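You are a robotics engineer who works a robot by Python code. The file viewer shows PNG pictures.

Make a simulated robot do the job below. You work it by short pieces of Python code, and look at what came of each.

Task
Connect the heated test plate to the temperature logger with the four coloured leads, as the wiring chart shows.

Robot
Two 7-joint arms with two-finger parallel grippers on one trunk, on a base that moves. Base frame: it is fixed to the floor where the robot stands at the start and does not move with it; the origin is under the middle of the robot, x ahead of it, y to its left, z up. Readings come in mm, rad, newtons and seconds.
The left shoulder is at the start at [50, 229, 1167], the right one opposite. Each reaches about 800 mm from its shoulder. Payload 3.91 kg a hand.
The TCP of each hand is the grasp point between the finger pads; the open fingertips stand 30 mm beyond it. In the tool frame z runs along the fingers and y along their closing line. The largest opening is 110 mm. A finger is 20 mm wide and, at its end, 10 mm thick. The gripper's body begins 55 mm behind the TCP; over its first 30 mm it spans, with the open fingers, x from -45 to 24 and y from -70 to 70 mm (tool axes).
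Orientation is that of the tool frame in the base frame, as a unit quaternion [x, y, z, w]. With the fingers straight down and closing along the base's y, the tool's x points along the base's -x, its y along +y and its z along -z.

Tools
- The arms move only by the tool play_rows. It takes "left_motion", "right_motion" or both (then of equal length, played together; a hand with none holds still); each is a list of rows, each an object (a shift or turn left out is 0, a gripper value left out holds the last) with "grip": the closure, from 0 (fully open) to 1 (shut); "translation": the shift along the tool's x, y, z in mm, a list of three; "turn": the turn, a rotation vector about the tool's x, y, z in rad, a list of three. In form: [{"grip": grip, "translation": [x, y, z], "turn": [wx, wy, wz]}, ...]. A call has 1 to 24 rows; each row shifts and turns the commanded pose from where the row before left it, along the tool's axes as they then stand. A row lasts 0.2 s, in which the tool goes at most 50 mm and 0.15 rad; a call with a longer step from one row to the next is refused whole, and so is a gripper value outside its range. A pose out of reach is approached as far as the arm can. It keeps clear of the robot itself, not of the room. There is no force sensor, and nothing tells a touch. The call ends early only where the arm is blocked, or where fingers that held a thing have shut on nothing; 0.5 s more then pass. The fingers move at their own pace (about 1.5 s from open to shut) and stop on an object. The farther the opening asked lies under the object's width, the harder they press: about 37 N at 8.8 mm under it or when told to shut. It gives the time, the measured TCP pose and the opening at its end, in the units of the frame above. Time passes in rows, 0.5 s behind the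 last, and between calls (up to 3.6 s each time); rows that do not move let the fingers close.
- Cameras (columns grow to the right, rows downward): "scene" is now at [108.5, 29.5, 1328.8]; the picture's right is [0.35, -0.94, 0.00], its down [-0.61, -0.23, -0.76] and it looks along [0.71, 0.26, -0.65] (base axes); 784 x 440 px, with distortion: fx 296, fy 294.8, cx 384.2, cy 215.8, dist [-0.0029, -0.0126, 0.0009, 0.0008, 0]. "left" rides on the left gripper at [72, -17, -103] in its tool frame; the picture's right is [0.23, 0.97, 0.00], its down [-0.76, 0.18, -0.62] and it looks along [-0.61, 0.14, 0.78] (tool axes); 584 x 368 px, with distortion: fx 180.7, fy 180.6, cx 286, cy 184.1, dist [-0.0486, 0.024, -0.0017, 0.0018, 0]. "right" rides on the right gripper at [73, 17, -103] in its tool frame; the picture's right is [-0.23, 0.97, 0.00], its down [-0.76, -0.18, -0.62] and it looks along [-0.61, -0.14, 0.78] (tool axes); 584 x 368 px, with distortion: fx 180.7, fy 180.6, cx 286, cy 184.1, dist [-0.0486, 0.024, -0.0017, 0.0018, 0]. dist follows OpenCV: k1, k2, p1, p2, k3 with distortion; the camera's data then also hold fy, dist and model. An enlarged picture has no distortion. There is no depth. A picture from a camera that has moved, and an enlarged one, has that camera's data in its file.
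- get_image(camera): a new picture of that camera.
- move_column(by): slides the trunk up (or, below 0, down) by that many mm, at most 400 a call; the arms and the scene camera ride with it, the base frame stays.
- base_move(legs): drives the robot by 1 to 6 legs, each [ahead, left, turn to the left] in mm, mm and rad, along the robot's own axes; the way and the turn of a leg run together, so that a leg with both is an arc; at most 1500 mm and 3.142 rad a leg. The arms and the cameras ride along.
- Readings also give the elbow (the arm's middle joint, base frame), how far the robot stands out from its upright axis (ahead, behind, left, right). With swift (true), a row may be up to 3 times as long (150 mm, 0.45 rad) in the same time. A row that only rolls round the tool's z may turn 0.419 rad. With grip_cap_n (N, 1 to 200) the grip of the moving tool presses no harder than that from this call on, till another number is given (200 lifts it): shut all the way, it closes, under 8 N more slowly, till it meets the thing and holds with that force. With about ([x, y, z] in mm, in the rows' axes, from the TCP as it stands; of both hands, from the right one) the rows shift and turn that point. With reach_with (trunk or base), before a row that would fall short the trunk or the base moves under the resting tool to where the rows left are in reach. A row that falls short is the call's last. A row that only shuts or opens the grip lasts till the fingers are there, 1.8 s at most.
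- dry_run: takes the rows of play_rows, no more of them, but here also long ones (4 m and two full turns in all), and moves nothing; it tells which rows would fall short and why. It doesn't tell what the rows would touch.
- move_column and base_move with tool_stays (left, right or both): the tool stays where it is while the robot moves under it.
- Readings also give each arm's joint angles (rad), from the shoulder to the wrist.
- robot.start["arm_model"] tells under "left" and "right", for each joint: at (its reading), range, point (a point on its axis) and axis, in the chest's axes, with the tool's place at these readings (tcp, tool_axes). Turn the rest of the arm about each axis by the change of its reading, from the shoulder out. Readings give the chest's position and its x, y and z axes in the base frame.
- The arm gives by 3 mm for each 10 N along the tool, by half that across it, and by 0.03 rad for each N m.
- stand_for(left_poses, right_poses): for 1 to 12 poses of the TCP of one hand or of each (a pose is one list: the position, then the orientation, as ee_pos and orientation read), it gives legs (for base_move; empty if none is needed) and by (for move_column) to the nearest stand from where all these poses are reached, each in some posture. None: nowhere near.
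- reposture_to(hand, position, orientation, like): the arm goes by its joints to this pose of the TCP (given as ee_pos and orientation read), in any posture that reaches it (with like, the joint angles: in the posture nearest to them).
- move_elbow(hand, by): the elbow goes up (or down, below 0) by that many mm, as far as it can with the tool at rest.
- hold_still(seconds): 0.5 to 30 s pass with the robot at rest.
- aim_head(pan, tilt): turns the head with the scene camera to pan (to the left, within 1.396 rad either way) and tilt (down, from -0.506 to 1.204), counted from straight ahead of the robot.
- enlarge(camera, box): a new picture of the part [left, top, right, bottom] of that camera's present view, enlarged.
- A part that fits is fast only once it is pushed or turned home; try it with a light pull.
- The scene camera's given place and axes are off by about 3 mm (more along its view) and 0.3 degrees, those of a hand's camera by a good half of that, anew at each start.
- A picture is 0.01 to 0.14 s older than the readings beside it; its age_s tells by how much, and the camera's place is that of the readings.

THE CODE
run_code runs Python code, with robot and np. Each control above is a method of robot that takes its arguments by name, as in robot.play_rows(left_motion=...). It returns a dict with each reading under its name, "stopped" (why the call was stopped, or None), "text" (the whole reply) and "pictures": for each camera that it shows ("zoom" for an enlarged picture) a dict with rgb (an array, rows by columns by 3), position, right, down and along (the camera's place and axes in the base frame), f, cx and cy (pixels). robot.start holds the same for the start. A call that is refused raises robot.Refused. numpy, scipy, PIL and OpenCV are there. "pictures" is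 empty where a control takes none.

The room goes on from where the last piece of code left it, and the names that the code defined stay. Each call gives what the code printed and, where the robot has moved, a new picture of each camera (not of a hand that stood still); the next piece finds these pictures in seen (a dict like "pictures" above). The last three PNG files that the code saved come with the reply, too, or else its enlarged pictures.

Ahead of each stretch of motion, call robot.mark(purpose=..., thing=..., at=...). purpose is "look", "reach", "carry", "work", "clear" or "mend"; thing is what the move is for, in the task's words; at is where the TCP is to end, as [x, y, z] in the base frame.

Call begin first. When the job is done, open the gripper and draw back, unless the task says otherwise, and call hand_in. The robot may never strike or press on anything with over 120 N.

Request:
begin()

```text
The code runs in /workdir/runs/start0.
clock: 0.0
left_ee_pos: [200.1, 290.3, 1230.4]
left_orientation: [0.001, 1.0, -0.001, 0.0]
left_grip_width: 110.0
left_joint angles: [0.436, 2.11, 0.429, 2.246, -0.583, 1.836, -2.327]
left_elbow: [-4.9, 492.5, 1328.6]
right_ee_pos: [347.4, 59.2, 1176.4]
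right_orientation: [0.0, 1.0, 0.0, -0.001]
right_grip_width: 110.2
right_joint angles: [1.874, 0.045, -1.246, 1.571, -1.251, 1.894, -1.513]
right_elbow: [345.8, -224.5, 1267.0]
trunk travel left (down, up): [-387.0, 116.0]
robot x, y, heading: [-0.0, 0.6, 0.001]
stands out: [409.0, 295.0, 565.0, 295.0]
chest position: [-0.7, 0.2, 1166.3]
chest axes: [[1.0, 0.0, 0.0], [0.0, 1.0, 0.0], [0.0, 0.0, 1.0]]
head pan, tilt: [0.356, 0.71]
at 0 s; pictures: scene, right, left
```

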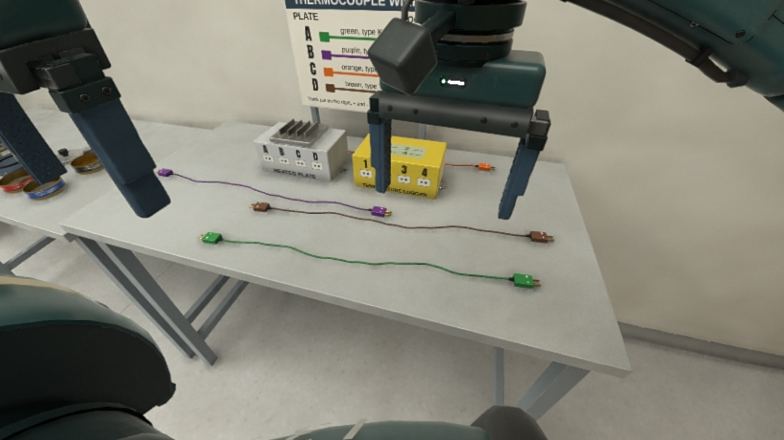

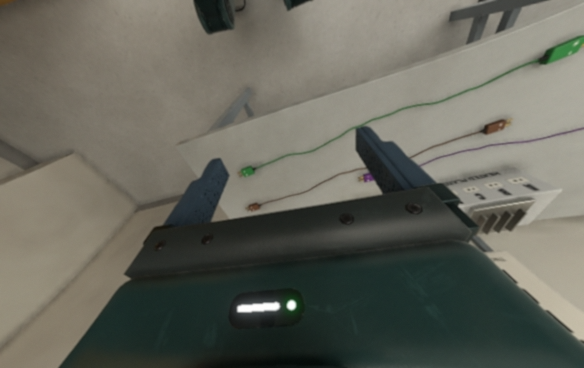

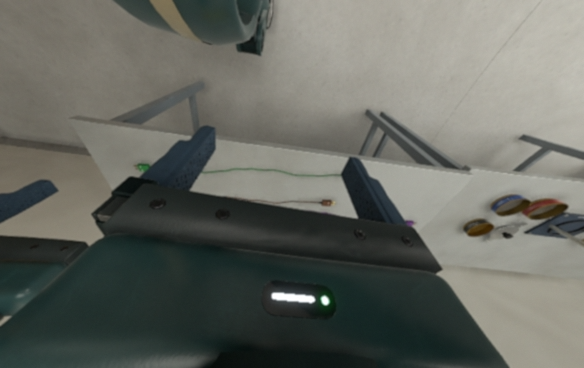

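```python
import json
print(robot.start.keys())
print(robot.start["text"])
print(json.dumps(robot.start["arm_model"]) if not isinstance(robot.start["arm_model"],str) else robot.start["arm_model"])
for k,v in robot.start['pictures'].items():
    print(k,{a:b for a,b in v.items() if a!='rgb'})
from PIL import Image
r=robot.enlarge(camera="scene",box=[270,0,430,120])
print({a:b for a,b in r['pictures']['zoom'].items() if a!='rgb'}, r['pictures']['zoom']['rgb'].shape)
r=robot.enlarge(camera="scene",box=[240,110,400,200])
r=robot.enlarge(camera="scene",box=[340,120,510,220])
```

```text
dict_keys(['stopped', 'text', 'clock', 'left_ee_pos', 'left_orientation', 'left_grip_width', 'left_joint angles', 'left_elbow', 'right_ee_pos', 'right_orientation', 'right_grip_width', 'right_joint angles', 'right_elbow', 'trunk travel left (down, up)', 'robot x, y, heading', 'stands out', 'chest position', 'chest axes', 'head pan, tilt', 'pictures', 'arm_model'])
clock: 0.0
left_ee_pos: [200.1, 290.3, 1230.4]
left_orientation: [0.001, 1.0, -0.001, 0.0]
left_grip_width: 110.0
left_joint angles: [0.436, 2.11, 0.429, 2.246, -0.583, 1.836, -2.327]
left_elbow: [-4.9, 492.5, 1328.6]
right_ee_pos: [347.4, 59.2, 1176.4]
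right_orientation: [0.0, 1.0, 0.0, -0.001]
right_grip_width: 110.2
right_joint angles: [1.874, 0.045, -1.246, 1.571, -1.251, 1.894, -1.513]
right_elbow: [345.8, -224.5, 1267.0]
trunk travel left (down, up): [-387.0, 116.0]
robot x, y, heading: [-0.0, 0.6, 0.001]
stands out: [409.0, 295.0, 565.0, 295.0]
chest position: [-0.7, 0.2, 1166.3]
chest axes: [[1.0, 0.0, 0.0], [0.0, 1.0, 0.0], [0.0, 0.0, 1.0]]
head pan, tilt: [0.356, 0.71]
{"left": {"at": [0.43563, 2.10993, 0.429, 2.24624, -0.58346, 1.83539, -2.32705], "range": [[-1.15192, 2.96706], [-0.40143, 2.56563], [-2.56563, 2.56563], [0.03491, 2.51327], [-2.86234, 2.86234], [-2.00713, 2.00713], [-3.00197, 3.00197]], "point": [[50.0, 164.6, 0.0], [50.0, 229.0, 0.0], [29.9, 308.8, 43.3], [-3.7, 490.7, 158.4], [64.9, 434.0, 199.6], [199.8, 290.5, 252.8], [199.8, 290.5, 197.8]], "axis": [[0.0, -1.0, 0.0], [0.9066, 0.0, 0.4219], [0.2166, -0.8581, -0.4655], [0.7063, 0.4669, -0.532], [-0.6614, 0.7032, -0.261], [0.7284, 0.6851, -0.0002], [0.0005, -0.0003, 1.0]], "slides": [false, false, false, false, false, false, false], "tcp": [199.7, 290.6, 62.8], "tool_axes": [[-1.0, 0.0015, 0.0005], [0.0015, 1.0, 0.0003], [-0.0005, 0.0003, -1.0]]}, "right": {"at": [1.87413, 0.0452, -1.24617, 1.56992, -1.25175, 1.89351, -1.5139], "range": [[-1.15192, 2.96706], [-0.40143, 2.56563], [-2.56563, 2.56563], [0.03491, 2.51327], [-2.86234, 2.86234], [-2.00713, 2.00713], [-3.00197, 3.00197]], "point": [[50.0, -164.6, 0.0], [50.0, -229.0, 0.0], [138.7, -233.2, 27.7], [344.5, -224.1, 98.8], [358.4, -134.1, 135.3], [347.4, 59.0, 200.0], [347.5, 59.1, 145.0]], "axis": [[0.0, -1.0, 0.0], [0.2987, 0.0, -0.9544], [0.9534, -0.0452, 0.2984], [-0.2968, -0.3187, 0.9002], [-0.0536, 0.9468, 0.3175], [-0.9984, -0.0563, -0.0007], [0.0007, 0.0004, -1.0]], "slides": [false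, false, false, false, false, false, false], "tcp": [347.6, 59.1, 10.0], "tool_axes": [[-1.0, 0.0006, -0.0007], [0.0006, 1.0, 0.0004], [0.0007, 0.0004, -1.0]]}}
scene {'position': array([ 108.5,   29.5, 1328.8]), 'right': array([ 0.3489, -0.9372,  0.    ]), 'down': array([-0.6106, -0.2273, -0.7587]), 'along': array([ 0.711 ,  0.2647, -0.6515]), 'f': 296.0, 'cx': 384.2, 'cy': 215.8, 'fy': 294.8, 'dist': array([-0.0029, -0.0126,  0.0009,  0.0008,  0.    ]), 'model': 'radial', 'age_s': 0.041}
right {'position': array([ 274.9,   76.1, 1281.1]), 'right': array([2.277e-01, 9.737e-01, 5.000e-04]), 'down': array([ 0.7613, -0.1783,  0.6234]), 'along': array([ 0.6071, -0.1416, -0.7819]), 'f': 180.7, 'cx': 286.0, 'cy': 184.1, 'fy': 180.6, 'dist': array([-0.0486,  0.024 , -0.0017,  0.0018,  0.    ]), 'model': 'radial', 'age_s': 0.039}
left {'position': array([ 127.5,  274.2, 1332.9]), 'right': array([-2.253e-01,  9.743e-01,  6.000e-04]), 'down': array([0.7622, 0.1758, 0.6231]), 'along': array([ 0.6069,  0.1408, -0.7822]), 'f': 180.7, 'cx': 286.0, 'cy': 184.1, 'fy': 180.6, 'dist': array([-0.0486,  0.024 , -0.0017,  0.0018,  0.    ]), 'model': 'radial', 'age_s': 0.029}
{'position': array([ 108.5,   29.5, 1328.8]), 'right': array([ 0.3489, -0.9372,  0.    ]), 'down': array([-0.6106, -0.2273, -0.7587]), 'along': array([ 0.711 ,  0.2647, -0.6515]), 'f': 1068.9, 'cx': 517.5, 'cy': 791.1, 'age_s': 0.041} (443, 784, 3)
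at 0 s; pictures: 002_zoom.png, 003_zoom.png, 004_zoom.png
```

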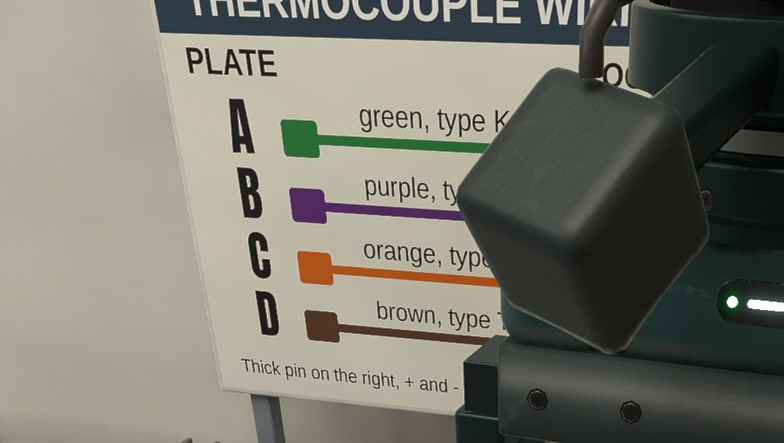

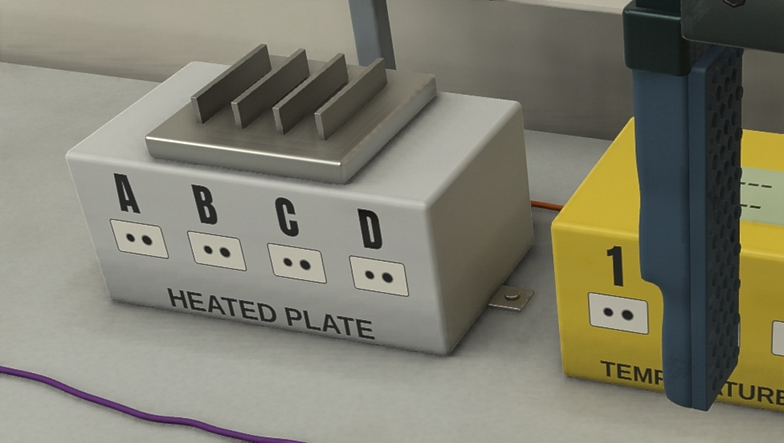

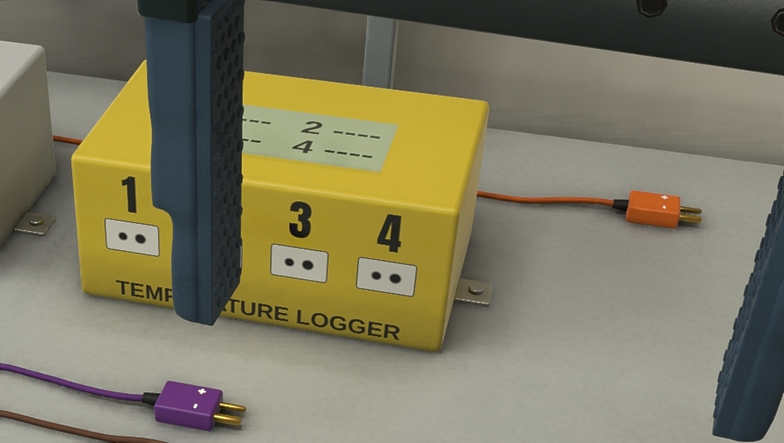

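```python
import cv2
from PIL import Image
Z={}
def zoom(name,cam,box,save=False):
    r=robot.enlarge(camera=cam,box=[float(b) for b in box])
    p=r['pictures']['zoom']; Z[name]=p
    if save: Image.fromarray(p['rgb']).save(name+'.png')
    return p
def zc(name,cam,u,v,w=130,save=False):
    h=w*0.5625 if cam=='scene' else w*368/584
    return zoom(name,cam,[u-w/2,v-h/2,u+w/2,v+h/2],save)
def montage(names,fn,cols=2,scale=1):
    ims=[Z[n]['rgb'] if isinstance(n,str) else n for n in names]
    H=max(i.shape[0] for i in ims);W=max(i.shape[1] for i in ims)
    rows=(len(ims)+cols-1)//cols
    M=np.zeros((H*rows,W*cols,3),np.uint8)
    for k,i in enumerate(ims):
        M[(k//cols)*H:(k//cols)*H+i.shape[0],(k%cols)*W:(k%cols)*W+i.shape[1]]=i
    if scale!=1: M=cv2.resize(M,None,fx=scale,fy=scale,interpolation=cv2.INTER_CUBIC)
    Image.fromarray(M).save(fn)
for n,(u,v) in dict(gL=(211,238),gR=(526,281),bL=(260,207),bR=(541,237),pL=(165,173),pR=(381,211)).items():
    p=zc(n,'scene',u,v,60); print(n,p['rgb'].shape,p['f'])
montage(['gL','gR','bL','bR','pL','pR'],'m.png')
```

```text
gL (443, 784, 3) 3815.9
gR (443, 784, 3) 3846.3
bL (443, 784, 3) 3840.2
bR (443, 784, 3) 3846.3
pL (443, 784, 3) 3739.0
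pR (443, 784, 3) 3863.9
at 0 s; pictures: m.png
```

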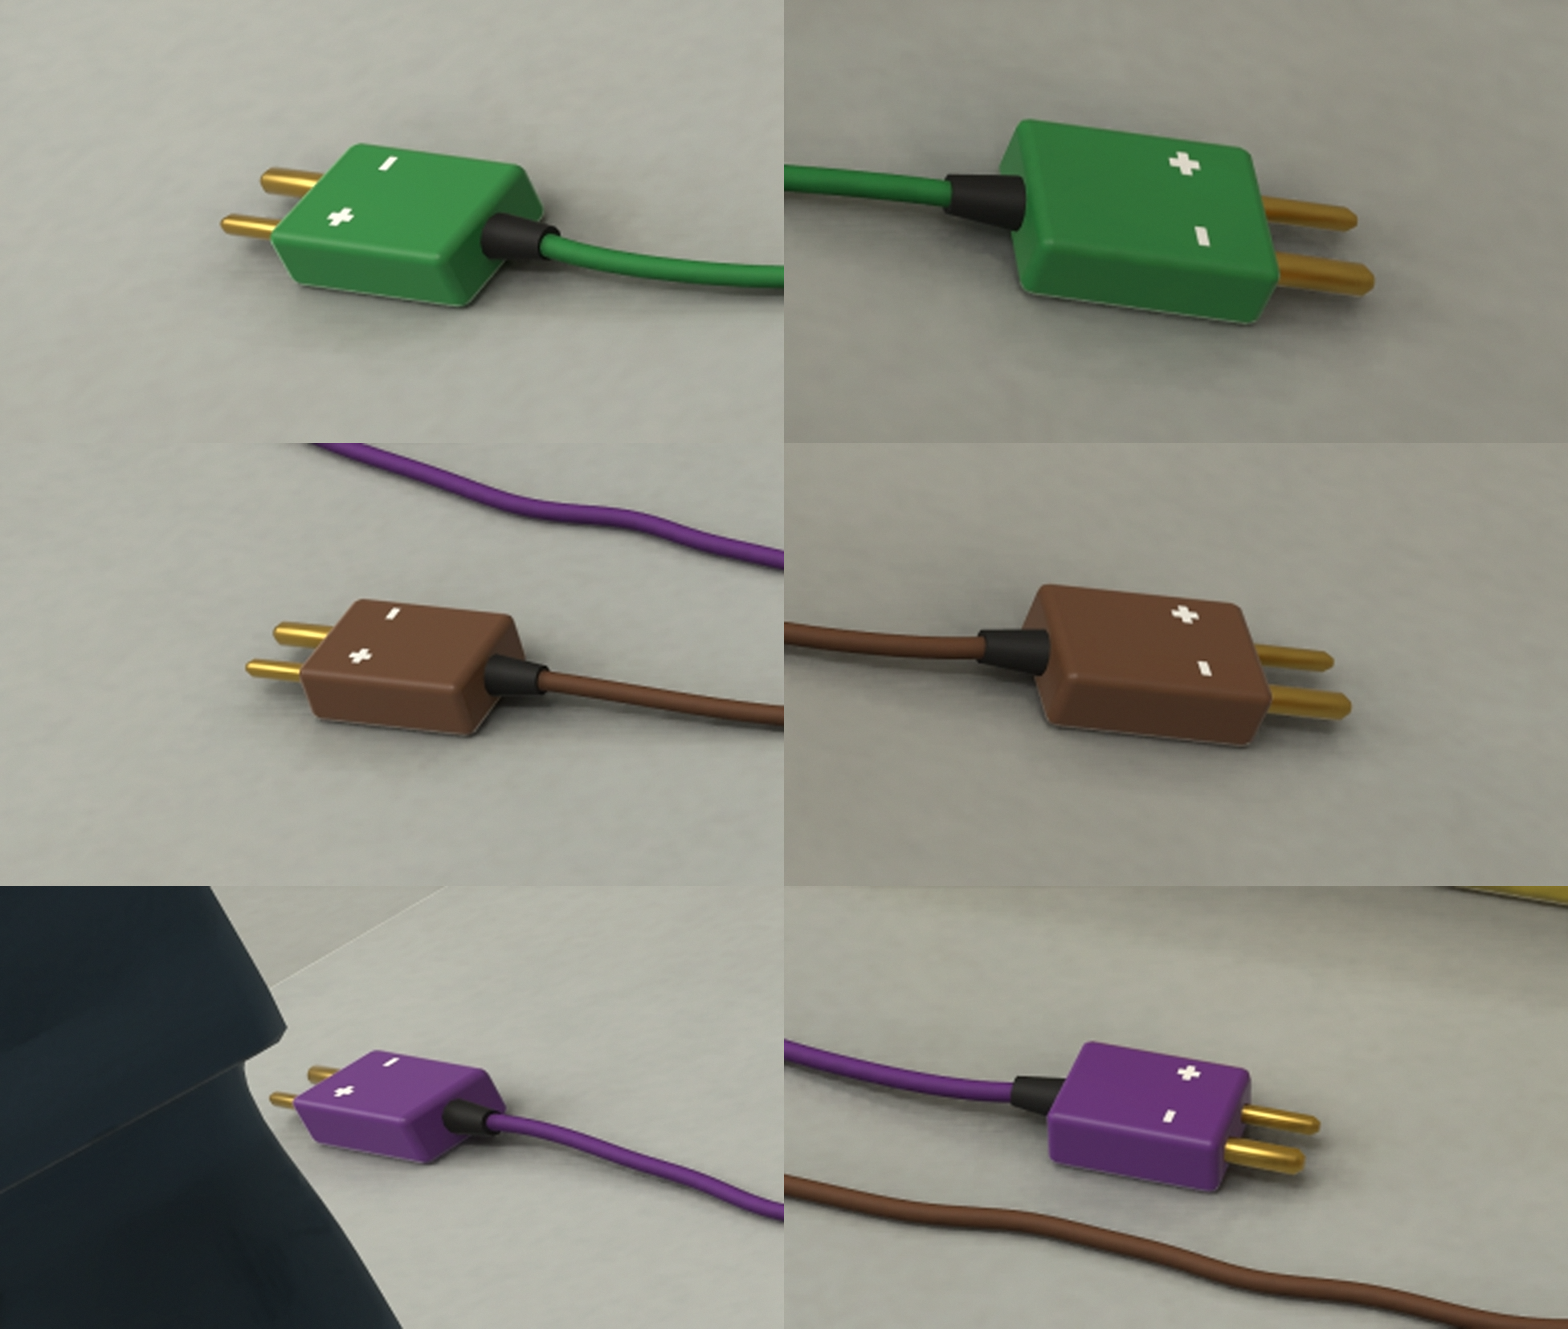

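```python
for n,(u,v) in dict(gL=(562,50),gR=(248,171),bL=(496,126),bR=(254,206)).items():
    p=zc(n+'_r','right',min(u,584-35),v,70); print(n,p['rgb'].shape,p['f'])
for n,(u,v) in dict(gR=(143,167),bL=(326,203)).items():
    p=zc(n+'_l','left',u,v,70); print(n,p['rgb'].shape,p['f'])
montage(['gL_r','gR_r','bL_r','bR_r','gR_l','bL_l'],'m.png')
zoom('chart_r','right',[450,220,584,368],True)
zoom('plate_r','right',[440,160,584,250],True)
```

```text
gL (372, 584, 3) 1417.1
gR (372, 584, 3) 1490.4
bL (372, 584, 3) 1465.5
bR (372, 584, 3) 1488.3
gR (372, 584, 3) 1434.7
bL (372, 584, 3) 1494.6
at 0 s; pictures: m.png, chart_r.png, plate_r.png
```

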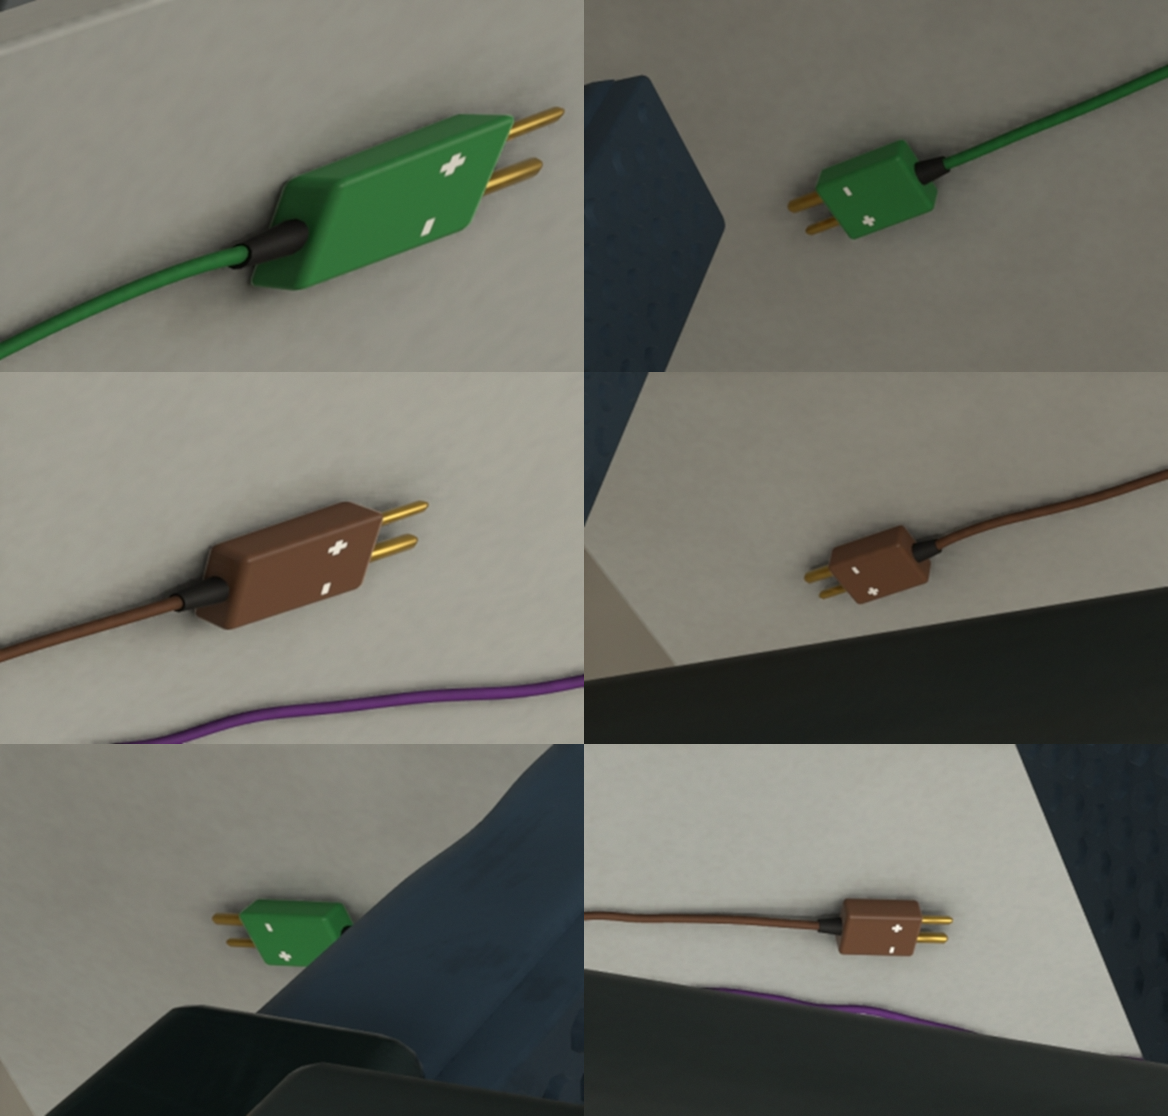

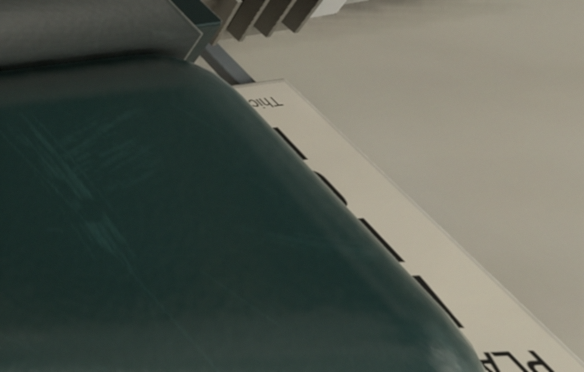

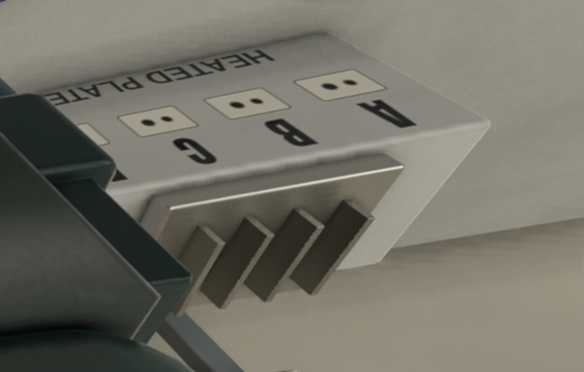

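```python
np.set_printoptions(precision=2,suppress=True,linewidth=150)
from scipy import ndimage as ndi
def ray(p,u,v):
    if 'dist' in p and p.get('dist') is not None:
        K=np.array([[p['f'],0,p['cx']],[0,p['fy'],p['cy']],[0,0,1]])
        x,y=cv2.undistortPoints(np.array([[[u,v]]],float),K,np.array(p['dist'],float))[0,0]
    else:
        x=(u-p['cx'])/p['f'];y=(v-p['cy'])/p['f']
    d=np.array(p['along'])+x*np.array(p['right'])+y*np.array(p['down'])
    return np.array(p['position'],float),d/np.linalg.norm(d)
def proj(p,X):
    X=np.atleast_2d(X)-np.array(p['position'])
    c=np.stack([X@p['right'],X@p['down'],X@p['along']],1)
    if 'dist' in p and p.get('dist') is not None:
        K=np.array([[p['f'],0,p['cx']],[0,p['fy'],p['cy']],[0,0,1]])
        return cv2.projectPoints(c,np.zeros(3),np.zeros(3),K,np.array(p['dist'],float))[0][:,0]
    return np.stack([p['cx']+p['f']*c[:,0]/c[:,2],p['cy']+p['f']*c[:,1]/c[:,2]],1)
def tri(rays):
    A=np.zeros((3,3));b=np.zeros(3)
    for o,d in rays:
        M=np.eye(3)-np.outer(d,d);A+=M;b+=M@o
    X=np.linalg.solve(A,b)
    return X,[np.linalg.norm(np.cross(X-o,d)) for o,d in rays]
def onz(p,u,v,z):
    o,d=ray(p,u,v);return o+d*(z-o[2])/d[2]
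def blob(p,u,v,r=14,bright=True):
    g=p['rgb'].astype(float).min(2)
    u=int(u);v=int(v)
    s=g[v-r:v+r+1,u-r:u+r+1]
    if not bright: s=-s
    t=(np.percentile(s,99.5)+np.percentile(s,30))/2
    L,n=ndi.label(s>t)
    best=min(range(1,n+1),key=lambda k:np.hypot(*(np.array(ndi.center_of_mass(L==k))-r)))
    c=ndi.center_of_mass(L==best)
    return u-r+c[1],v-r+c[0]
obs={'gL+':[('gL',341,217),('gL_r',453,164)],'gL-':[('gL',388,163),('gL_r',427,227)],
'gR+':[('gR',400,163),('gR_r',284,221),('gR_l',285,212)],'gR-':[('gR',418,236),('gR_r',263,191),('gR_l',269,183)],
'bL+':[('bL',360,213),('bL_r',337,175),('bL_l',313,184)],'bL-':[('bL',393,171),('bL_r',326,216),('bL_l',308,206)],
'bR+':[('bR',401,171),('bR_r',289,219)],'bR-':[('bR',420,225),('bR_r',271,198)]}
for k,o in obs.items():
    pts=[(n,)+blob(Z[n],u,v,18 if '_' not in n else (12 if n in('gL_r','bL_r') else 5)) for n,u,v in o]
    X,e=tri([ray(Z[n],u,v) for n,u,v in pts]);print(k,X,np.array(e))
```

```text
gL+ [406.39 560.42 868.14] [1.74 1.74]
gL- [419.41 562.79 868.25] [1.75 1.75]
gR+ [ 541.92 -103.49  863.17] [1.49 2.13 0.92]
gR- [ 528.78 -106.06  863.08] [1.52 2.13 0.9 ]
bL+ [535.72 525.82 870.05] [1.97 1.73 0.41]
bL- [548.71 528.57 869.98] [1.98 1.74 0.38]
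bR+ [ 693.88 -137.94  854.22] [1.51 1.51]
bR- [ 680.1  -140.6   854.52] [1.54 1.54]
at 0 s; pictures: none, as the robot has not moved
```

```python
S0=robot.start['pictures']['scene']
for n,(u,v) in dict(FL=(63,226),FR=(630,371),BR=(564,163),plateFL=(264,178),plateFR=(332,185),logFL=(355,187),logFR=(436,200),oR=(486,168),pL=(165,175),pR=(381,213),gL=(211,240),gR=(526,283),bL=(260,209),bR=(541,239)).items():
    print(n,onz(S0,u,v,852))
zc('plate','scene',298,158,110,True)
zc('logger','scene',400,170,110,True)
zoom('wide','scene',[130,80,590,340],True)
for n,pts in dict(gL=[(355,142),(521,164),(453,256),(272,236)],gR=[(238,118),(467,147),(493,276),(262,245)],pR=[(303,154),(468,183),(439,256),(264,229)]).items():
    P=np.array([onz(Z[n],u,v,866) for u,v in pts]);print(n,P,[np.linalg.norm(P[i]-P[(i+1)%4]) for i in range(4)])
```

```text
FL [320.65 944.78 852.  ]
FR [ 415.29 -261.43  852.  ]
BR [1065.11 -215.71  852.  ]
plateFL [665.89 610.83 852.  ]
plateFR [702.9  407.74 852.  ]
logFL [716.54 342.85 852.  ]
logFR [736.71 117.64 852.  ]
oR [947.91  10.77 852.  ]
pL [577.15 900.42 852.  ]
pR [636.17 234.48 852.  ]
gL [413.09 561.62 852.  ]
gR [ 535.95 -107.08  852.  ]
bL [543.68 528.98 852.  ]
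bR [ 677.1  -138.02  852.  ]
gL [[422.04 572.1  866.  ]
 [427.81 540.76 866.  ]
 [406.1  534.95 866.  ]
 [399.08 567.47 866.  ]] [np.float64(31.866601689554315), np.float64(22.473476652923992), np.float64(33.26615958734993), np.float64(23.42049630243025)]
gR [[ 540.57  -81.26  866.  ]
 [ 546.8  -113.56  866.  ]
 [ 523.25 -116.95  866.  ]
 [ 517.33  -85.39  866.  ]] [np.float64(32.89217203894227), np.float64(23.785947738823328), np.float64(32.11320801820548), np.float64(23.605708805643356)]
pR [[640.92 254.47 866.  ]
 [643.68 221.86 866.  ]
 [621.65 219.55 866.  ]
 [617.57 252.95 866.  ]] [np.float64(32.72775355655403), np.float64(22.143150116185215), np.float64(33.641194184182346), np.float64(23.400323778690122)]
at 0 s; pictures: plate.png, logger.png, wide.png
```

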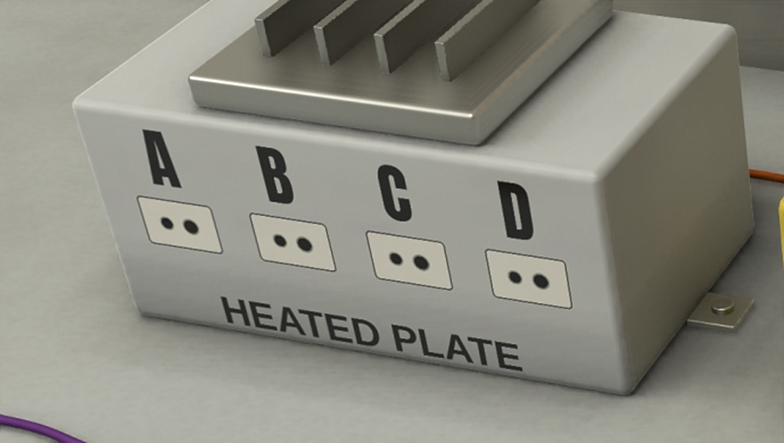

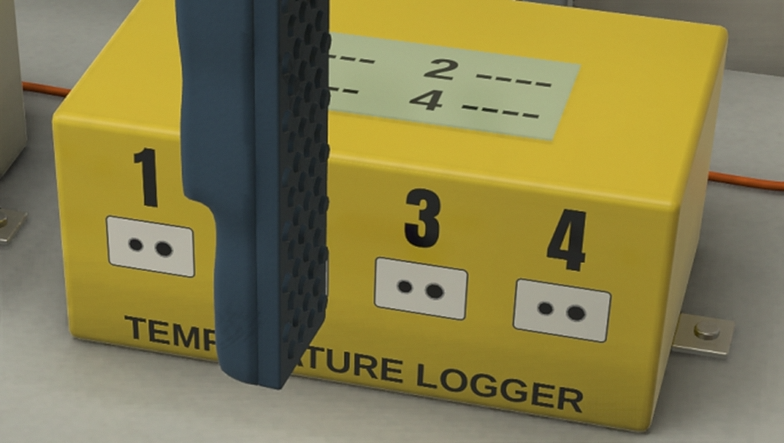

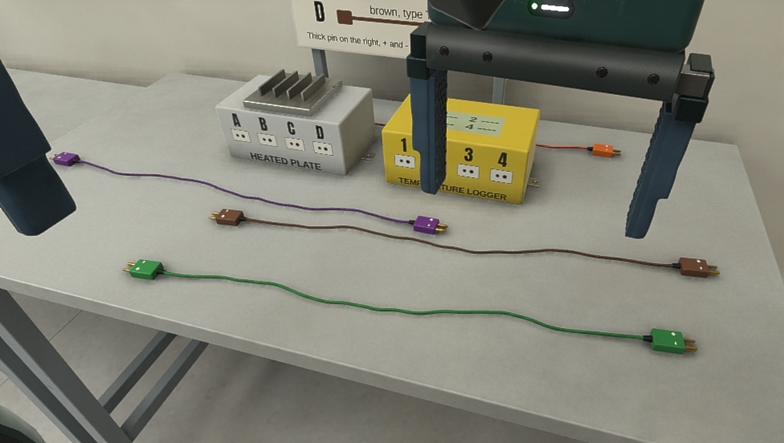

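```python
zc('oR','scene',478,167,70,True)
print(onz(Z['logger'],784,182,855),onz(Z['logger'],710,175,855),onz(Z['logger'],45,89,855),onz(Z['plate'],765,175,855))
print('plate bottom',onz(Z['plate'],140,316,852),onz(Z['plate'],630,396,852),onz(Z['plate'],754,234,852))
print('logger bottom',onz(Z['logger'],72,338,852),onz(Z['logger'],648,434,852))
zoom('b1','left',[80,0,330,110]);zoom('b2','right',[150,0,400,110]);zoom('b3','scene',[0,240,360,440]);zoom('b4','scene',[300,240,660,440])
montage(['b1','b2','b3','b4'],'m.png')
from scipy.spatial.transform import Rotation as Rot
def Rtool(yaw,tilt):
    # pins along heading yaw; fingers tilted forward by tilt from straight down; camera behind
    f=np.array([np.cos(yaw),np.sin(yaw),0]);l=np.array([-np.sin(yaw),np.cos(yaw),0]);up=np.array([0,0,1.])
    z=f*np.sin(tilt)-up*np.cos(tilt);x=np.cross(l,z)
    return np.stack([x,l,z],1)
def pose(p,R): return [float(a) for a in p]+[float(a) for a in Rot.from_matrix(R).as_quat()]
d=np.radians
for t in (0,20,35):
    R=Rtool(d(-85),d(t));p=np.array([935,11,855])-30*R[:,2]
    print(t,robot.stand_for(right_poses=[pose(p,R)])['text'])
    R2=Rtool(d(95),d(t));p2=np.array([860,680,855])-30*R2[:,2]
    print(t,robot.stand_for(right_poses=[pose(p,R)],left_poses=[pose(p2,R2)])['text'])
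```

```text
[930.35 102.49 855.  ] [924.99 133.7  855.  ] [893.97 437.67 855.  ] [894.2  441.12 855.  ]
plate bottom [695.21 638.88 852.  ] [714.27 415.84 852.  ] [848.02 424.9  852.  ]
logger bottom [719.8 344.1 852. ] [737.96 118.05 852.  ]
0 legs: [[225.0, 75.0, 0.0], [0.0, 0.0, 1.571]]
by: -200.0
0 legs: None
by: None
20 legs: [[225.0, 75.0, 0.0], [0.0, 0.0, 1.571]]
by: -200.0
20 legs: None
by: None
35 legs: [[225.0, 75.0, 0.0], [0.0, 0.0, 1.571]]
by: -200.0
35 legs: None
by: None
at 0 s; pictures: scene, oR.png, m.png
```

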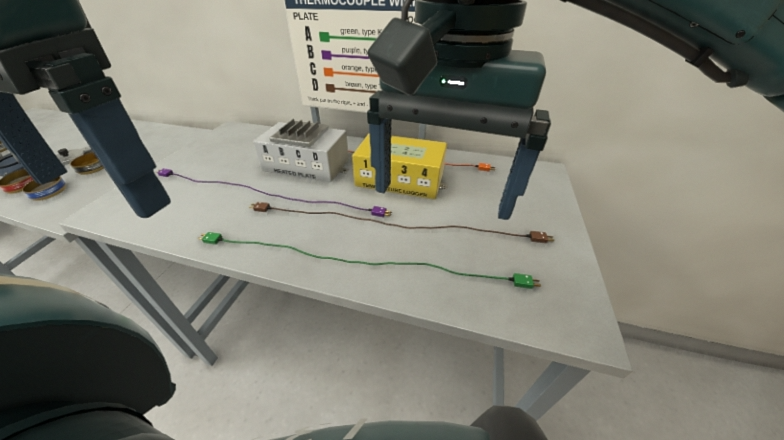

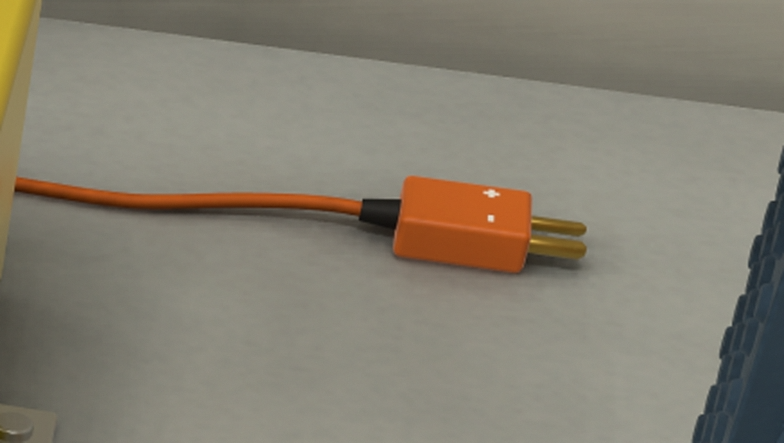

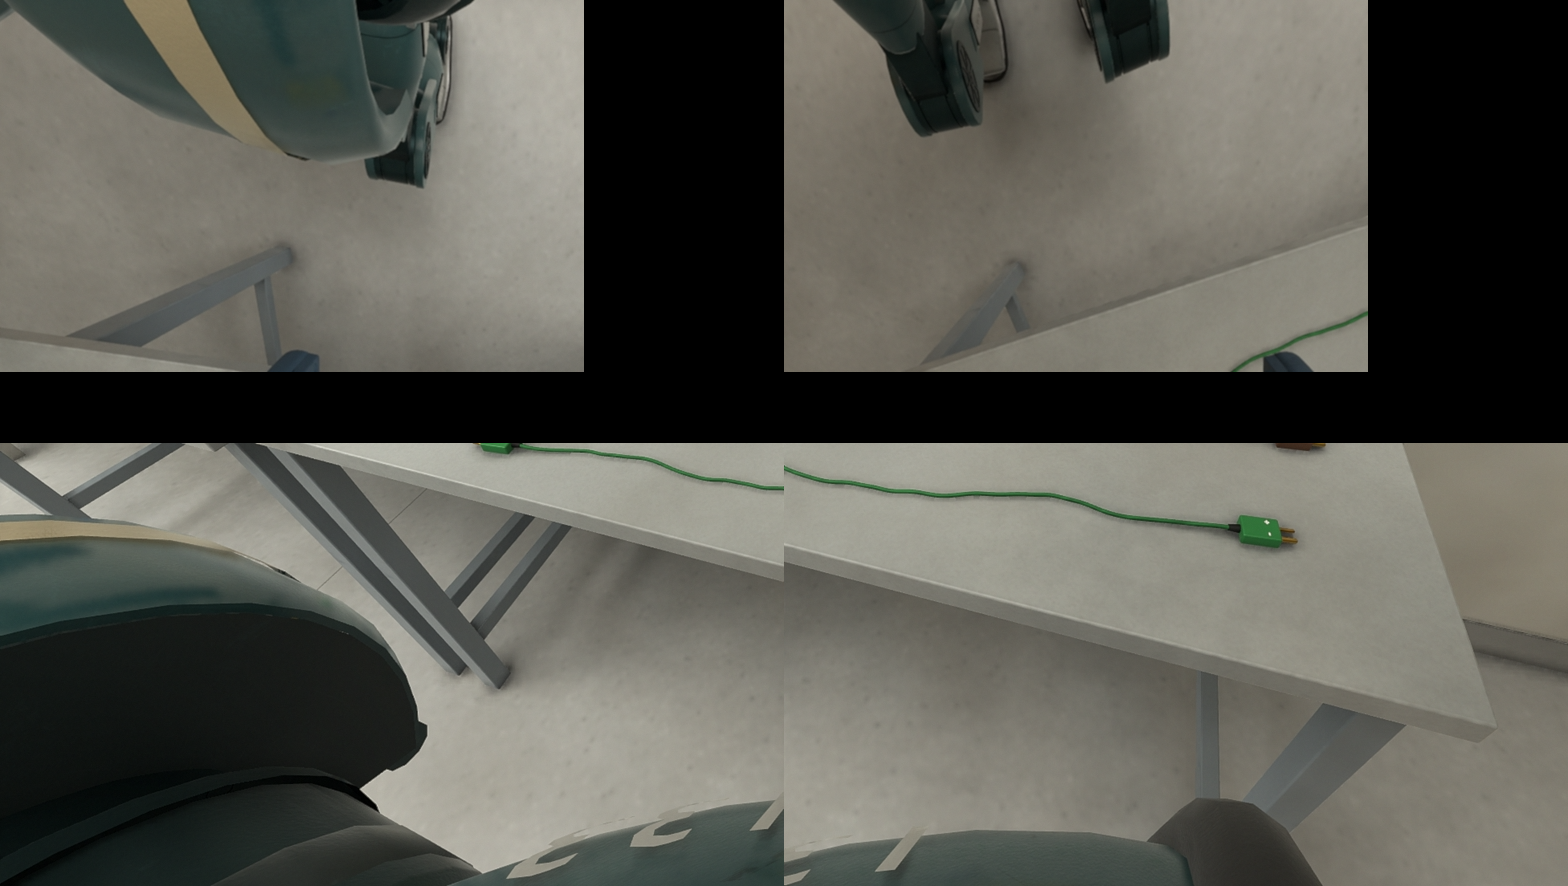

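```python
import time
AM=robot.start['arm_model']
def fk(hand,q,full=False):
    m=AM[hand];R=np.eye(3);t=np.zeros(3);pts=[];axs=[]
    for i in range(7):
        a=np.array(m['axis'][i]);a=a/np.linalg.norm(a);p=np.array(m['point'][i])
        pts.append(R@p+t);axs.append(R@a)
        Ri=cv2.Rodrigues(a*(q[i]-m['at'][i]))[0]
        t=t+R@(p-Ri@p);R=R@Ri
    P=R@np.array(m['tcp'])+t;RT=R@np.array(m['tool_axes']).T
    return (P,RT,np.array(pts),np.array(axs)) if full else (P,RT)
for q4 in (0.035,0.2,0.4,0.6,0.8):
    q=np.array(AM['left']['at']);q[3]=q4
    P,R,pts,_=fk('left',q,True);print(q4,np.linalg.norm(pts[5]-pts[1]))
for x in (700,750,800,850):
    t0=time.time()
    R=Rtool(0.08,0)
    print(x,robot.stand_for(right_poses=[pose([x+18,120,890],R)],left_poses=[pose([x-18,580,890],R)])['text'].replace('\n',' '),time.time()-t0)
```

```text
0.035 610.550121115846
0.2 610.8902692772313
0.4 605.7347626400621
0.6 594.5286085329728
0.8 577.3838711306173
700 legs: [[225.0, 150.0, 0.0]] by: 0.0 0.34270405769348145
750 legs: [[225.0, 300.0, 0.0]] by: -100.0 0.2836954593658447
800 legs: [[225.0, 300.0, 0.0]] by: -100.0 0.262648344039917
850 legs: None by: None 0.34337830543518066
at 0 s; pictures: scene
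```

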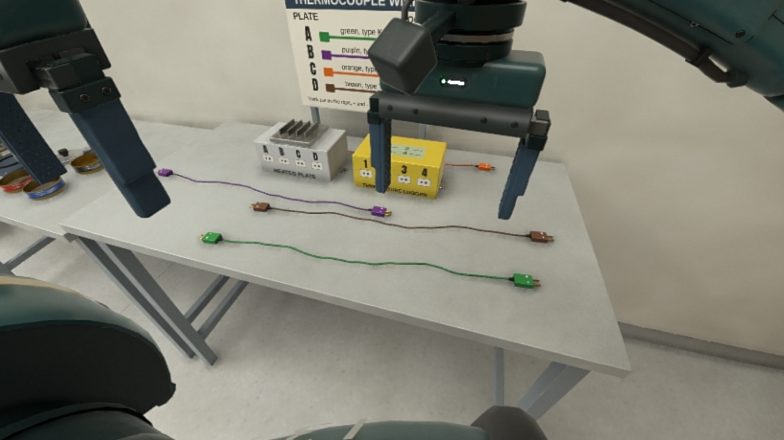

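```python
def ik(hand,P,R,q0,it=60,wm=0.0):
    lo,hi=np.array(AM[hand]['range']).T
    q=np.array(q0,float);mid=(lo+hi)/2
    for k in range(it):
        p,r,pts,axs=fk(hand,q,True)
        e=np.r_[(P-p)/300,Rot.from_matrix(R@r.T).as_rotvec()]
        J=np.vstack([np.cross(axs,p-pts).T/300,axs.T])
        Ji=J.T@np.linalg.inv(J@J.T+1e-4*np.eye(6))
        dq=Ji@e
        if wm and k<it-8:
            g=1/(q-lo+0.05)**2-1/(hi-q+0.05)**2
            n=(np.eye(7)-Ji@J)@g*wm
            dq+=n*min(1,0.05/(np.abs(n).max()+1e-9))
        dq*=min(1,0.3/(np.abs(dq).max()+1e-9))
        q=np.clip(q+dq,lo,hi)
        if not wm and np.linalg.norm(e)<1e-4:break
    p,r,pts,_=fk(hand,q,True)
    err=np.linalg.norm(P-p)+300*np.linalg.norm(Rot.from_matrix(R@r.T).as_rotvec())
    return q,err,np.minimum(q-lo,hi-q),pts[3]
def Rz(a): return Rot.from_rotvec([0,0,a]).as_matrix()
T=d(18)
targets={'left':dict(gL=(413,556,102,856),bL=(543,522,102,856),pL=(570,890,100,856),oL=(865,680,100,856),A=(680,593,5,900),D=(690,460,5,900),Apre=(620,590,5,900)),
'right':dict(gR=(532,-99,-79,856),bR=(672,-132,-79,856),pR=(630,237,-84,856),oR=(935,11,-84,856),s1=(703,297,5,900),s4=(714,163,5,900),s4pre=(650,160,5,900))}
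for st in [(120,370,0.08,0),(170,370,0.08,0),(220,370,0.08,0),(220,370,0.08,80),(220,350,0.08,-100)]:
    print(st)
    for h in targets:
        out=[]
        for n,(x,y,yaw,z) in targets[h].items():
            R=Rtool(d(yaw),T);p=np.array([x,y,z])-30*R[:,2]
            Rb=Rz(st[2]);pc=Rb.T@(p-np.array([st[0],st[1],1166+st[3]]))
            q,err,mg,el=ik(h,pc,Rb.T@R,AM[h]['at'],80,0.02)
            out.append(f"{n}:e{err:.0f} m{mg.min():.2f}(j{mg.argmin()+1})")
            if st[0]==170: print('   ',n,q,el)
        print(' ',h,' '.join(out))
```

```text
(120, 370, 0.08, 0)
  left gL:e113 m0.00(j1) bL:e229 m0.00(j1) pL:e0 m0.07(j1) oL:e523 m0.00(j1) A:e78 m0.00(j1) D:e280 m0.00(j1) Apre:e1 m0.00(j2)
  right gR:e0 m0.59(j6) bR:e0 m0.64(j6) pR:e0 m0.51(j6) oR:e149 m0.37(j4) s1:e0 m0.76(j6) s4:e0 m0.65(j7) s4pre:e0 m0.66(j4)
(170, 370, 0.08, 0)
    gL [-1.15  2.57  0.87  2.37 -1.65  1.25  0.42] [300.29 384.99  97.36]
    bL [-1.15  2.57  0.95  1.92 -1.47  1.28  0.05] [300.27 384.22  98.65]
    pL [-0.96  2.27  0.26  1.61 -1.44  0.95 -0.97] [228.04 462.64 100.88]
    oL [-1.15  2.57  0.71  0.62 -1.02  1.24 -1.11] [300.1  386.91  94.74]
    A [-1.14  2.57  0.8   1.78 -1.63  0.86 -1.94] [299.41 385.77  98.38]
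    D [-1.15  2.57  1.03  1.71 -1.68  1.01 -1.69] [300.16 383.49 100.06]
    Apre [-1.1   2.47  0.8   2.03 -1.78  0.92 -1.75] [281.04 410.03 101.52]
  left gL:e115 m0.00(j1) bL:e195 m0.00(j1) pL:e0 m0.19(j1) oL:e490 m0.00(j1) A:e4 m0.00(j2) D:e225 m0.00(j1) Apre:e0 m0.05(j1)
    gR [ 0.82  1.62 -1.2   2.06 -2.02  1.35 -1.12] [  56.49 -539.58    3.8 ]
    bR [ 1.28  1.25 -1.5   1.46 -1.96  1.39 -1.4 ] [ 162.97 -516.51  -33.07]
    pR [ 1.62  0.49 -1.95  1.72 -1.7   1.5  -0.35] [ 332.28 -358.65    5.32]
    oR [ 1.4   0.19 -1.68  0.03 -1.76  1.36 -1.7 ] [ 353.2  -269.48  -54.29]
    s1 [ 1.57  0.57 -1.75  1.73 -1.9   1.28 -1.92] [ 321.99 -379.08   -4.13]
    s4 [ 1.47  0.93 -1.62  1.79 -1.91  1.26 -2.22] [ 250.61 -465.3   -20.76]
    s4pre [ 1.41  1.06 -1.58  2.06 -1.98  1.31 -2.1 ] [ 217.02 -489.61  -26.52]
  right gR:e0 m0.45(j4) bR:e0 m0.62(j6) pR:e0 m0.50(j6) oR:e99 m0.00(j4) s1:e0 m0.73(j6) s4:e0 m0.72(j4) s4pre:e0 m0.45(j4)
(220, 370, 0.08, 0)
  left gL:e141 m0.00(j1) bL:e174 m0.00(j1) pL:e0 m0.47(j6) oL:e397 m0.00(j1) A:e0 m0.05(j1) D:e182 m0.00(j1) Apre:e0 m0.11(j2)
  right gR:e0 m0.30(j4) bR:e0 m0.61(j6) pR:e0 m0.50(j6) oR:e45 m0.00(j4) s1:e0 m0.58(j4) s4:e0 m0.51(j4) s4pre:e0 m0.26(j4)
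(220, 370, 0.08, 80)
  left gL:e260 m0.00(j1) bL:e276 m0.00(j1) pL:e0 m0.63(j6) oL:e471 m0.00(j1) A:e66 m0.00(j1) D:e272 m0.00(j1) Apre:e25 m0.00(j1)
  right gR:e0 m0.43(j4) bR:e0 m0.80(j6) pR:e0 m0.54(j6) oR:e70 m0.00(j4) s1:e0 m0.67(j4) s4:e0 m0.60(j4) s4pre:e0 m0.36(j4)
(220, 350, 0.08, -100)
  left gL:e61 m0.00(j4) bL:e47 m0.00(j1) pL:e0 m0.55(j2) oL:e330 m0.00(j1) A:e0 m0.19(j2) D:e75 m0.00(j1) Apre:e0 m0.27(j2)
  right gR:e0 m0.19(j4) bR:e0 m0.35(j6) pR:e0 m0.46(j6) oR:e31 m0.00(j4) s1:e0 m0.61(j4) s4:e0 m0.51(j4) s4pre:e0 m0.26(j4)
at 0 s; pictures: none, as the robot has not moved
```

```python
import itertools
qr=np.array([1.57,0.57,-1.75,1.73,-1.9,1.28,-1.92])
Pr,Rr,ptsr,_=fk('right',qr,True)
M=np.diag([1,-1,1])
for s in itertools.product([1,-1],repeat=4):
    q=qr*np.array([1,1,s[0],1,s[1],s[2],s[3]])
    P,R,pts,_=fk('left',q,True)
    e=np.linalg.norm(P-M@Pr)+300*np.linalg.norm(R-M@Rr@M)
    if e<200:print(s,e)
```

```text
(1, 1, 1, 1) 0.2591537103694369
at 0 s; pictures: none, as the robot has not moved
```

```python
seed=np.array([1.4,0.8,-1.6,1.8,-1.9,1.3,-1.2])
def evalstand(st,tg=targets,T=T,verbose=False):
    print(st)
    for h in tg:
        out=[]
        for n,(x,y,yaw,z) in tg[h].items():
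            R=Rtool(d(yaw),T);p=np.array([x,y,z])-30*R[:,2]
            Rb=Rz(st[2]);pc=Rb.T@(p-np.array([st[0],st[1],1166+st[3]]))
            q,err,mg,el=ik(h,pc,Rb.T@R,seed,80,0.02)
            out.append(f"{n}:e{err:.0f} m{mg.min():.2f}(j{mg.argmin()+1})")
            if verbose: print('   ',n,q,el)
        print(' ',h,' '.join(out))
for st in [(120,370,0.08,0),(170,370,0.08,0),(220,370,0.08,0),(220,370,0.08,80),(220,350,0.08,-100)]:
    evalstand(st,verbose=st[0]==120)
for x in range(150,330,20):
    pass
```

```text
(120, 370, 0.08, 0)
    gL [ 1.63  0.55 -2.01  2.19 -1.7   1.52  0.22] [324.3  374.39   9.14]
    bL [ 1.62  0.34 -1.96  1.65 -1.59  1.51 -0.13] [348.53 314.25   8.41]
    pL [ 1.42  1.07 -1.68  1.39 -1.89  1.46 -1.09] [215.2  490.64 -26.71]
    oL [ 1.42 -0.05 -1.65  0.03 -1.84  1.48 -1.36] [355.08 194.69 -46.97]
    A [ 1.54  0.64 -1.7   1.55 -1.86  1.24 -2.16] [309.98 398.55 -11.1 ]
    D [ 1.57  0.28 -1.75  1.38 -1.83  1.26 -1.97] [353.15 296.38  -4.51]
    Apre [ 1.53  0.76 -1.7   1.82 -1.93  1.28 -2.  ] [287.36 428.95 -11.74]
  left gL:e0 m0.32(j4) bL:e0 m0.50(j6) pL:e0 m0.55(j6) oL:e131 m0.00(j4) A:e0 m0.77(j6) D:e0 m0.68(j2) Apre:e0 m0.69(j4)
    gR [ 1.    1.47 -1.3   1.89 -2.02  1.42 -1.19] [  94.31 -535.72  -21.83]
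    bR [ 1.36  1.08 -1.59  1.2  -1.91  1.36 -1.49] [ 209.76 -493.25  -34.15]
    pR [ 1.59  0.43 -1.92  1.5  -1.68  1.5  -0.51] [ 339.46 -341.82   -0.82]
    oR [ 1.4   0.19 -1.67  0.03 -1.78  1.37 -1.69] [ 353.48 -267.63  -54.09]
    s1 [ 1.56  0.5  -1.73  1.5  -1.85  1.24 -2.07] [ 332.02 -359.1    -7.28]
    s4 [ 1.5   0.82 -1.65  1.56 -1.84  1.21 -2.35] [ 275.85 -441.68  -16.62]
    s4pre [ 1.47  0.96 -1.62  1.85 -1.92  1.27 -2.2 ] [ 241.89 -472.4   -21.28]
  right gR:e0 m0.58(j6) bR:e0 m0.64(j6) pR:e0 m0.51(j6) oR:e153 m0.00(j4) s1:e0 m0.76(j6) s4:e0 m0.66(j7) s4pre:e0 m0.66(j4)
(170, 370, 0.08, 0)
  left gL:e0 m0.16(j4) bL:e0 m0.51(j6) pL:e0 m0.52(j6) oL:e78 m0.00(j4) A:e0 m0.73(j4) D:e0 m0.72(j6) Apre:e0 m0.48(j4)
  right gR:e0 m0.45(j4) bR:e0 m0.61(j6) pR:e0 m0.50(j6) oR:e100 m0.00(j4) s1:e0 m0.73(j6) s4:e0 m0.72(j4) s4pre:e0 m0.45(j4)
(220, 370, 0.08, 0)
  left gL:e0 m0.02(j4) bL:e0 m0.47(j4) pL:e0 m0.50(j6) oL:e24 m0.00(j4) A:e0 m0.52(j4) D:e0 m0.68(j4) Apre:e0 m0.29(j4)
  right gR:e0 m0.30(j4) bR:e0 m0.61(j6) pR:e0 m0.50(j6) oR:e45 m0.00(j4) s1:e0 m0.58(j4) s4:e0 m0.51(j4) s4pre:e0 m0.26(j4)
(220, 370, 0.08, 80)
  left gL:e0 m0.18(j4) bL:e0 m0.52(j6) pL:e0 m0.68(j6) oL:e46 m0.00(j4) A:e0 m0.61(j4) D:e0 m0.74(j3) Apre:e0 m0.38(j4)
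  right gR:e0 m0.43(j4) bR:e0 m0.79(j6) pR:e0 m0.54(j6) oR:e70 m0.00(j4) s1:e0 m0.67(j4) s4:e0 m0.60(j4) s4pre:e0 m0.36(j4)
(220, 350, 0.08, -100)
  left gL:e61 m0.00(j4) bL:e0 m0.38(j4) pL:e0 m0.30(j6) oL:e16 m0.00(j4) A:e0 m0.51(j4) D:e0 m0.63(j6) Apre:e0 m0.28(j4)
  right gR:e0 m0.19(j4) bR:e0 m0.35(j6) pR:e0 m0.46(j6) oR:e32 m0.00(j4) s1:e0 m0.61(j4) s4:e0 m0.51(j4) s4pre:e0 m0.26(j4)
at 0 s; pictures: none, as the robot has not moved
```

```python
Z0=dict(Z)
robot.mark(purpose="reach",thing="the leads in front of the heated plate and logger",at=[471,457,1176])
r=robot.base_move(legs=[[145,365,0.08]])
print(r['text'])
r=robot.aim_head(pan=0.0,tilt=0.71)
print(r['text']);last=r
```

```text
clock: 3.6
left_ee_pos: [306.8, 678.9, 1229.7]
left_orientation: [-0.041, 0.999, 0.001, -0.001]
left_grip_width: 110.0
left_joint angles: [0.436, 2.11, 0.429, 2.246, -0.583, 1.836, -2.327]
left_elbow: [86.1, 860.2, 1327.3]
right_ee_pos: [474.3, 459.4, 1176.4]
right_orientation: [-0.04, 0.999, 0.0, 0.001]
right_grip_width: 110.2
right_joint angles: [1.874, 0.045, -1.246, 1.569, -1.251, 1.894, -1.513]
right_elbow: [496.4, 177.9, 1262.9]
trunk travel left (down, up): [-387.0, 116.0]
robot x, y, heading: [130.2, 375.0, 0.087]
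stands out: [410.0, 295.0, 566.0, 295.0]
chest position: [133.4, 372.9, 1167.0]
chest axes: [[0.9965, 0.0832, -0.0005], [-0.0832, 0.9965, -0.0007], [0.0004, 0.0008, 1.0]]
head pan, tilt: [0.356, 0.71]
clock: 4.9
left_ee_pos: [307.3, 678.6, 1230.3]
left_orientation: [-0.041, 0.999, 0.001, 0.0]
left_grip_width: 110.0
left_joint angles: [0.436, 2.11, 0.429, 2.246, -0.583, 1.836, -2.327]
left_elbow: [89.1, 860.0, 1324.3]
right_ee_pos: [474.3, 459.0, 1177.2]
right_orientation: [-0.04, 0.999, 0.0, 0.001]
right_grip_width: 110.2
right_joint angles: [1.874, 0.045, -1.246, 1.571, -1.251, 1.894, -1.513]
right_elbow: [490.9, 177.7, 1268.3]
trunk travel left (down, up): [-387.0, 116.0]
robot x, y, heading: [130.1, 374.6, 0.087]
stands out: [409.0, 295.0, 565.0, 295.0]
chest position: [132.0, 370.5, 1167.8]
chest axes: [[0.9965, 0.0831, 0.0], [-0.0831, 0.9965, 0.0], [0.0, 0.0, 1.0]]
head pan, tilt: [0.0, 0.71]
at 5 s; pictures: scene, right, left
```

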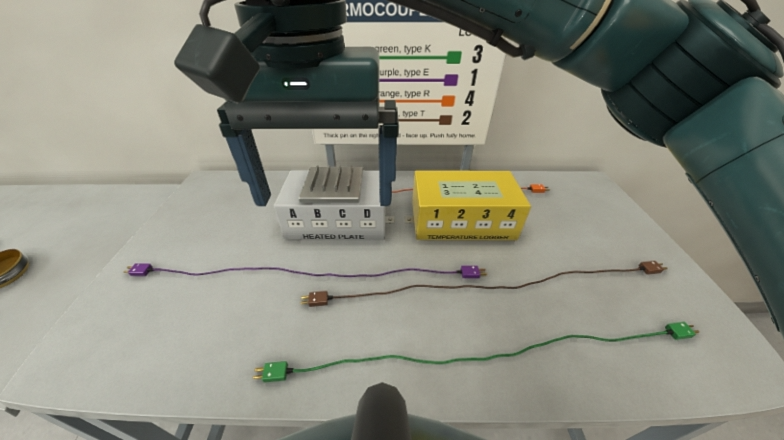

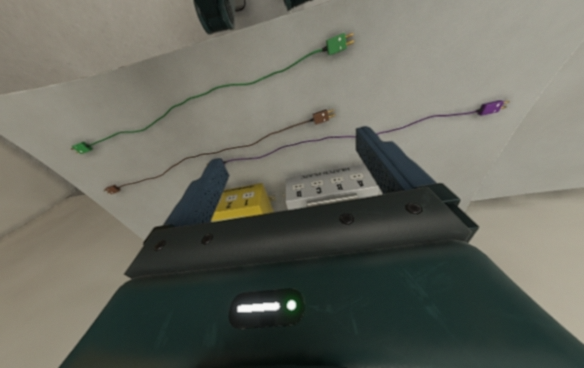

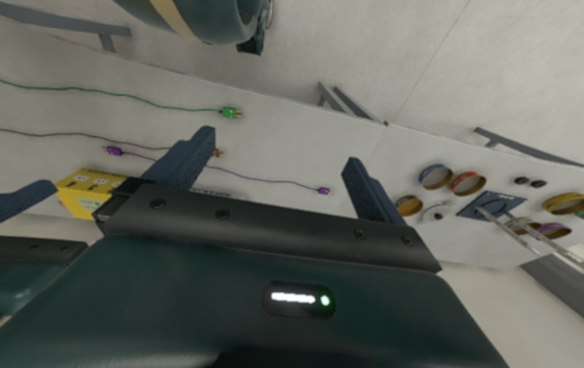

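```python
S1=seen['scene'];SR1=seen['right'];SL1=seen['left']
print({a:b for a,b in S1.items() if a!='rgb'})
zoom('chart1','scene',[290,0,560,152],True)
zc('plate1','scene',333,208,130);zc('logger1','scene',470,208,130);zc('oR1','scene',535,188,60)
zc('plate1r','right',332,185,100);zc('logger1r','right',245,200,100);zc('logger1l','left',90,190,100)
montage(['plate1','logger1','plate1r','logger1r','logger1l','oR1'],'m.png')
for n,(u,v) in dict(gL=(273,371),gR=(682,330),bL=(317,298),bR=(652,267),pL=(139,269),pR=(472,271)).items():
    zc(n+'1','scene',u,v,80)
for n,(u,v) in dict(gL=(340,43),gR=(82,148),bL=(322,116),bR=(112,188),pL=(493,107)).items():
    zc(n+'1r','right',u,v,80)
for n,(u,v) in dict(gL=(230,113),pR=(115,151),pL=(324,190)).items():
    zc(n+'1l','left',u,v,80)
montage([n+'1' for n in ['gL','gR','bL','bR','pL','pR']],'m2.png')
```

```text
{'position': array([ 245.5,  380.6, 1328.8]), 'right': array([ 0.08, -1.  ,  0.  ]), 'down': array([-0.65, -0.05, -0.76]), 'along': array([ 0.76,  0.06, -0.65]), 'f': 296.0, 'cx': 384.2, 'cy': 215.8, 'fy': 294.8, 'dist': array([-0.  , -0.01,  0.  ,  0.  ,  0.  ]), 'model': 'radial', 'age_s': 0.047}
at 5 s; pictures: chart1.png, m.png, m2.png
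```

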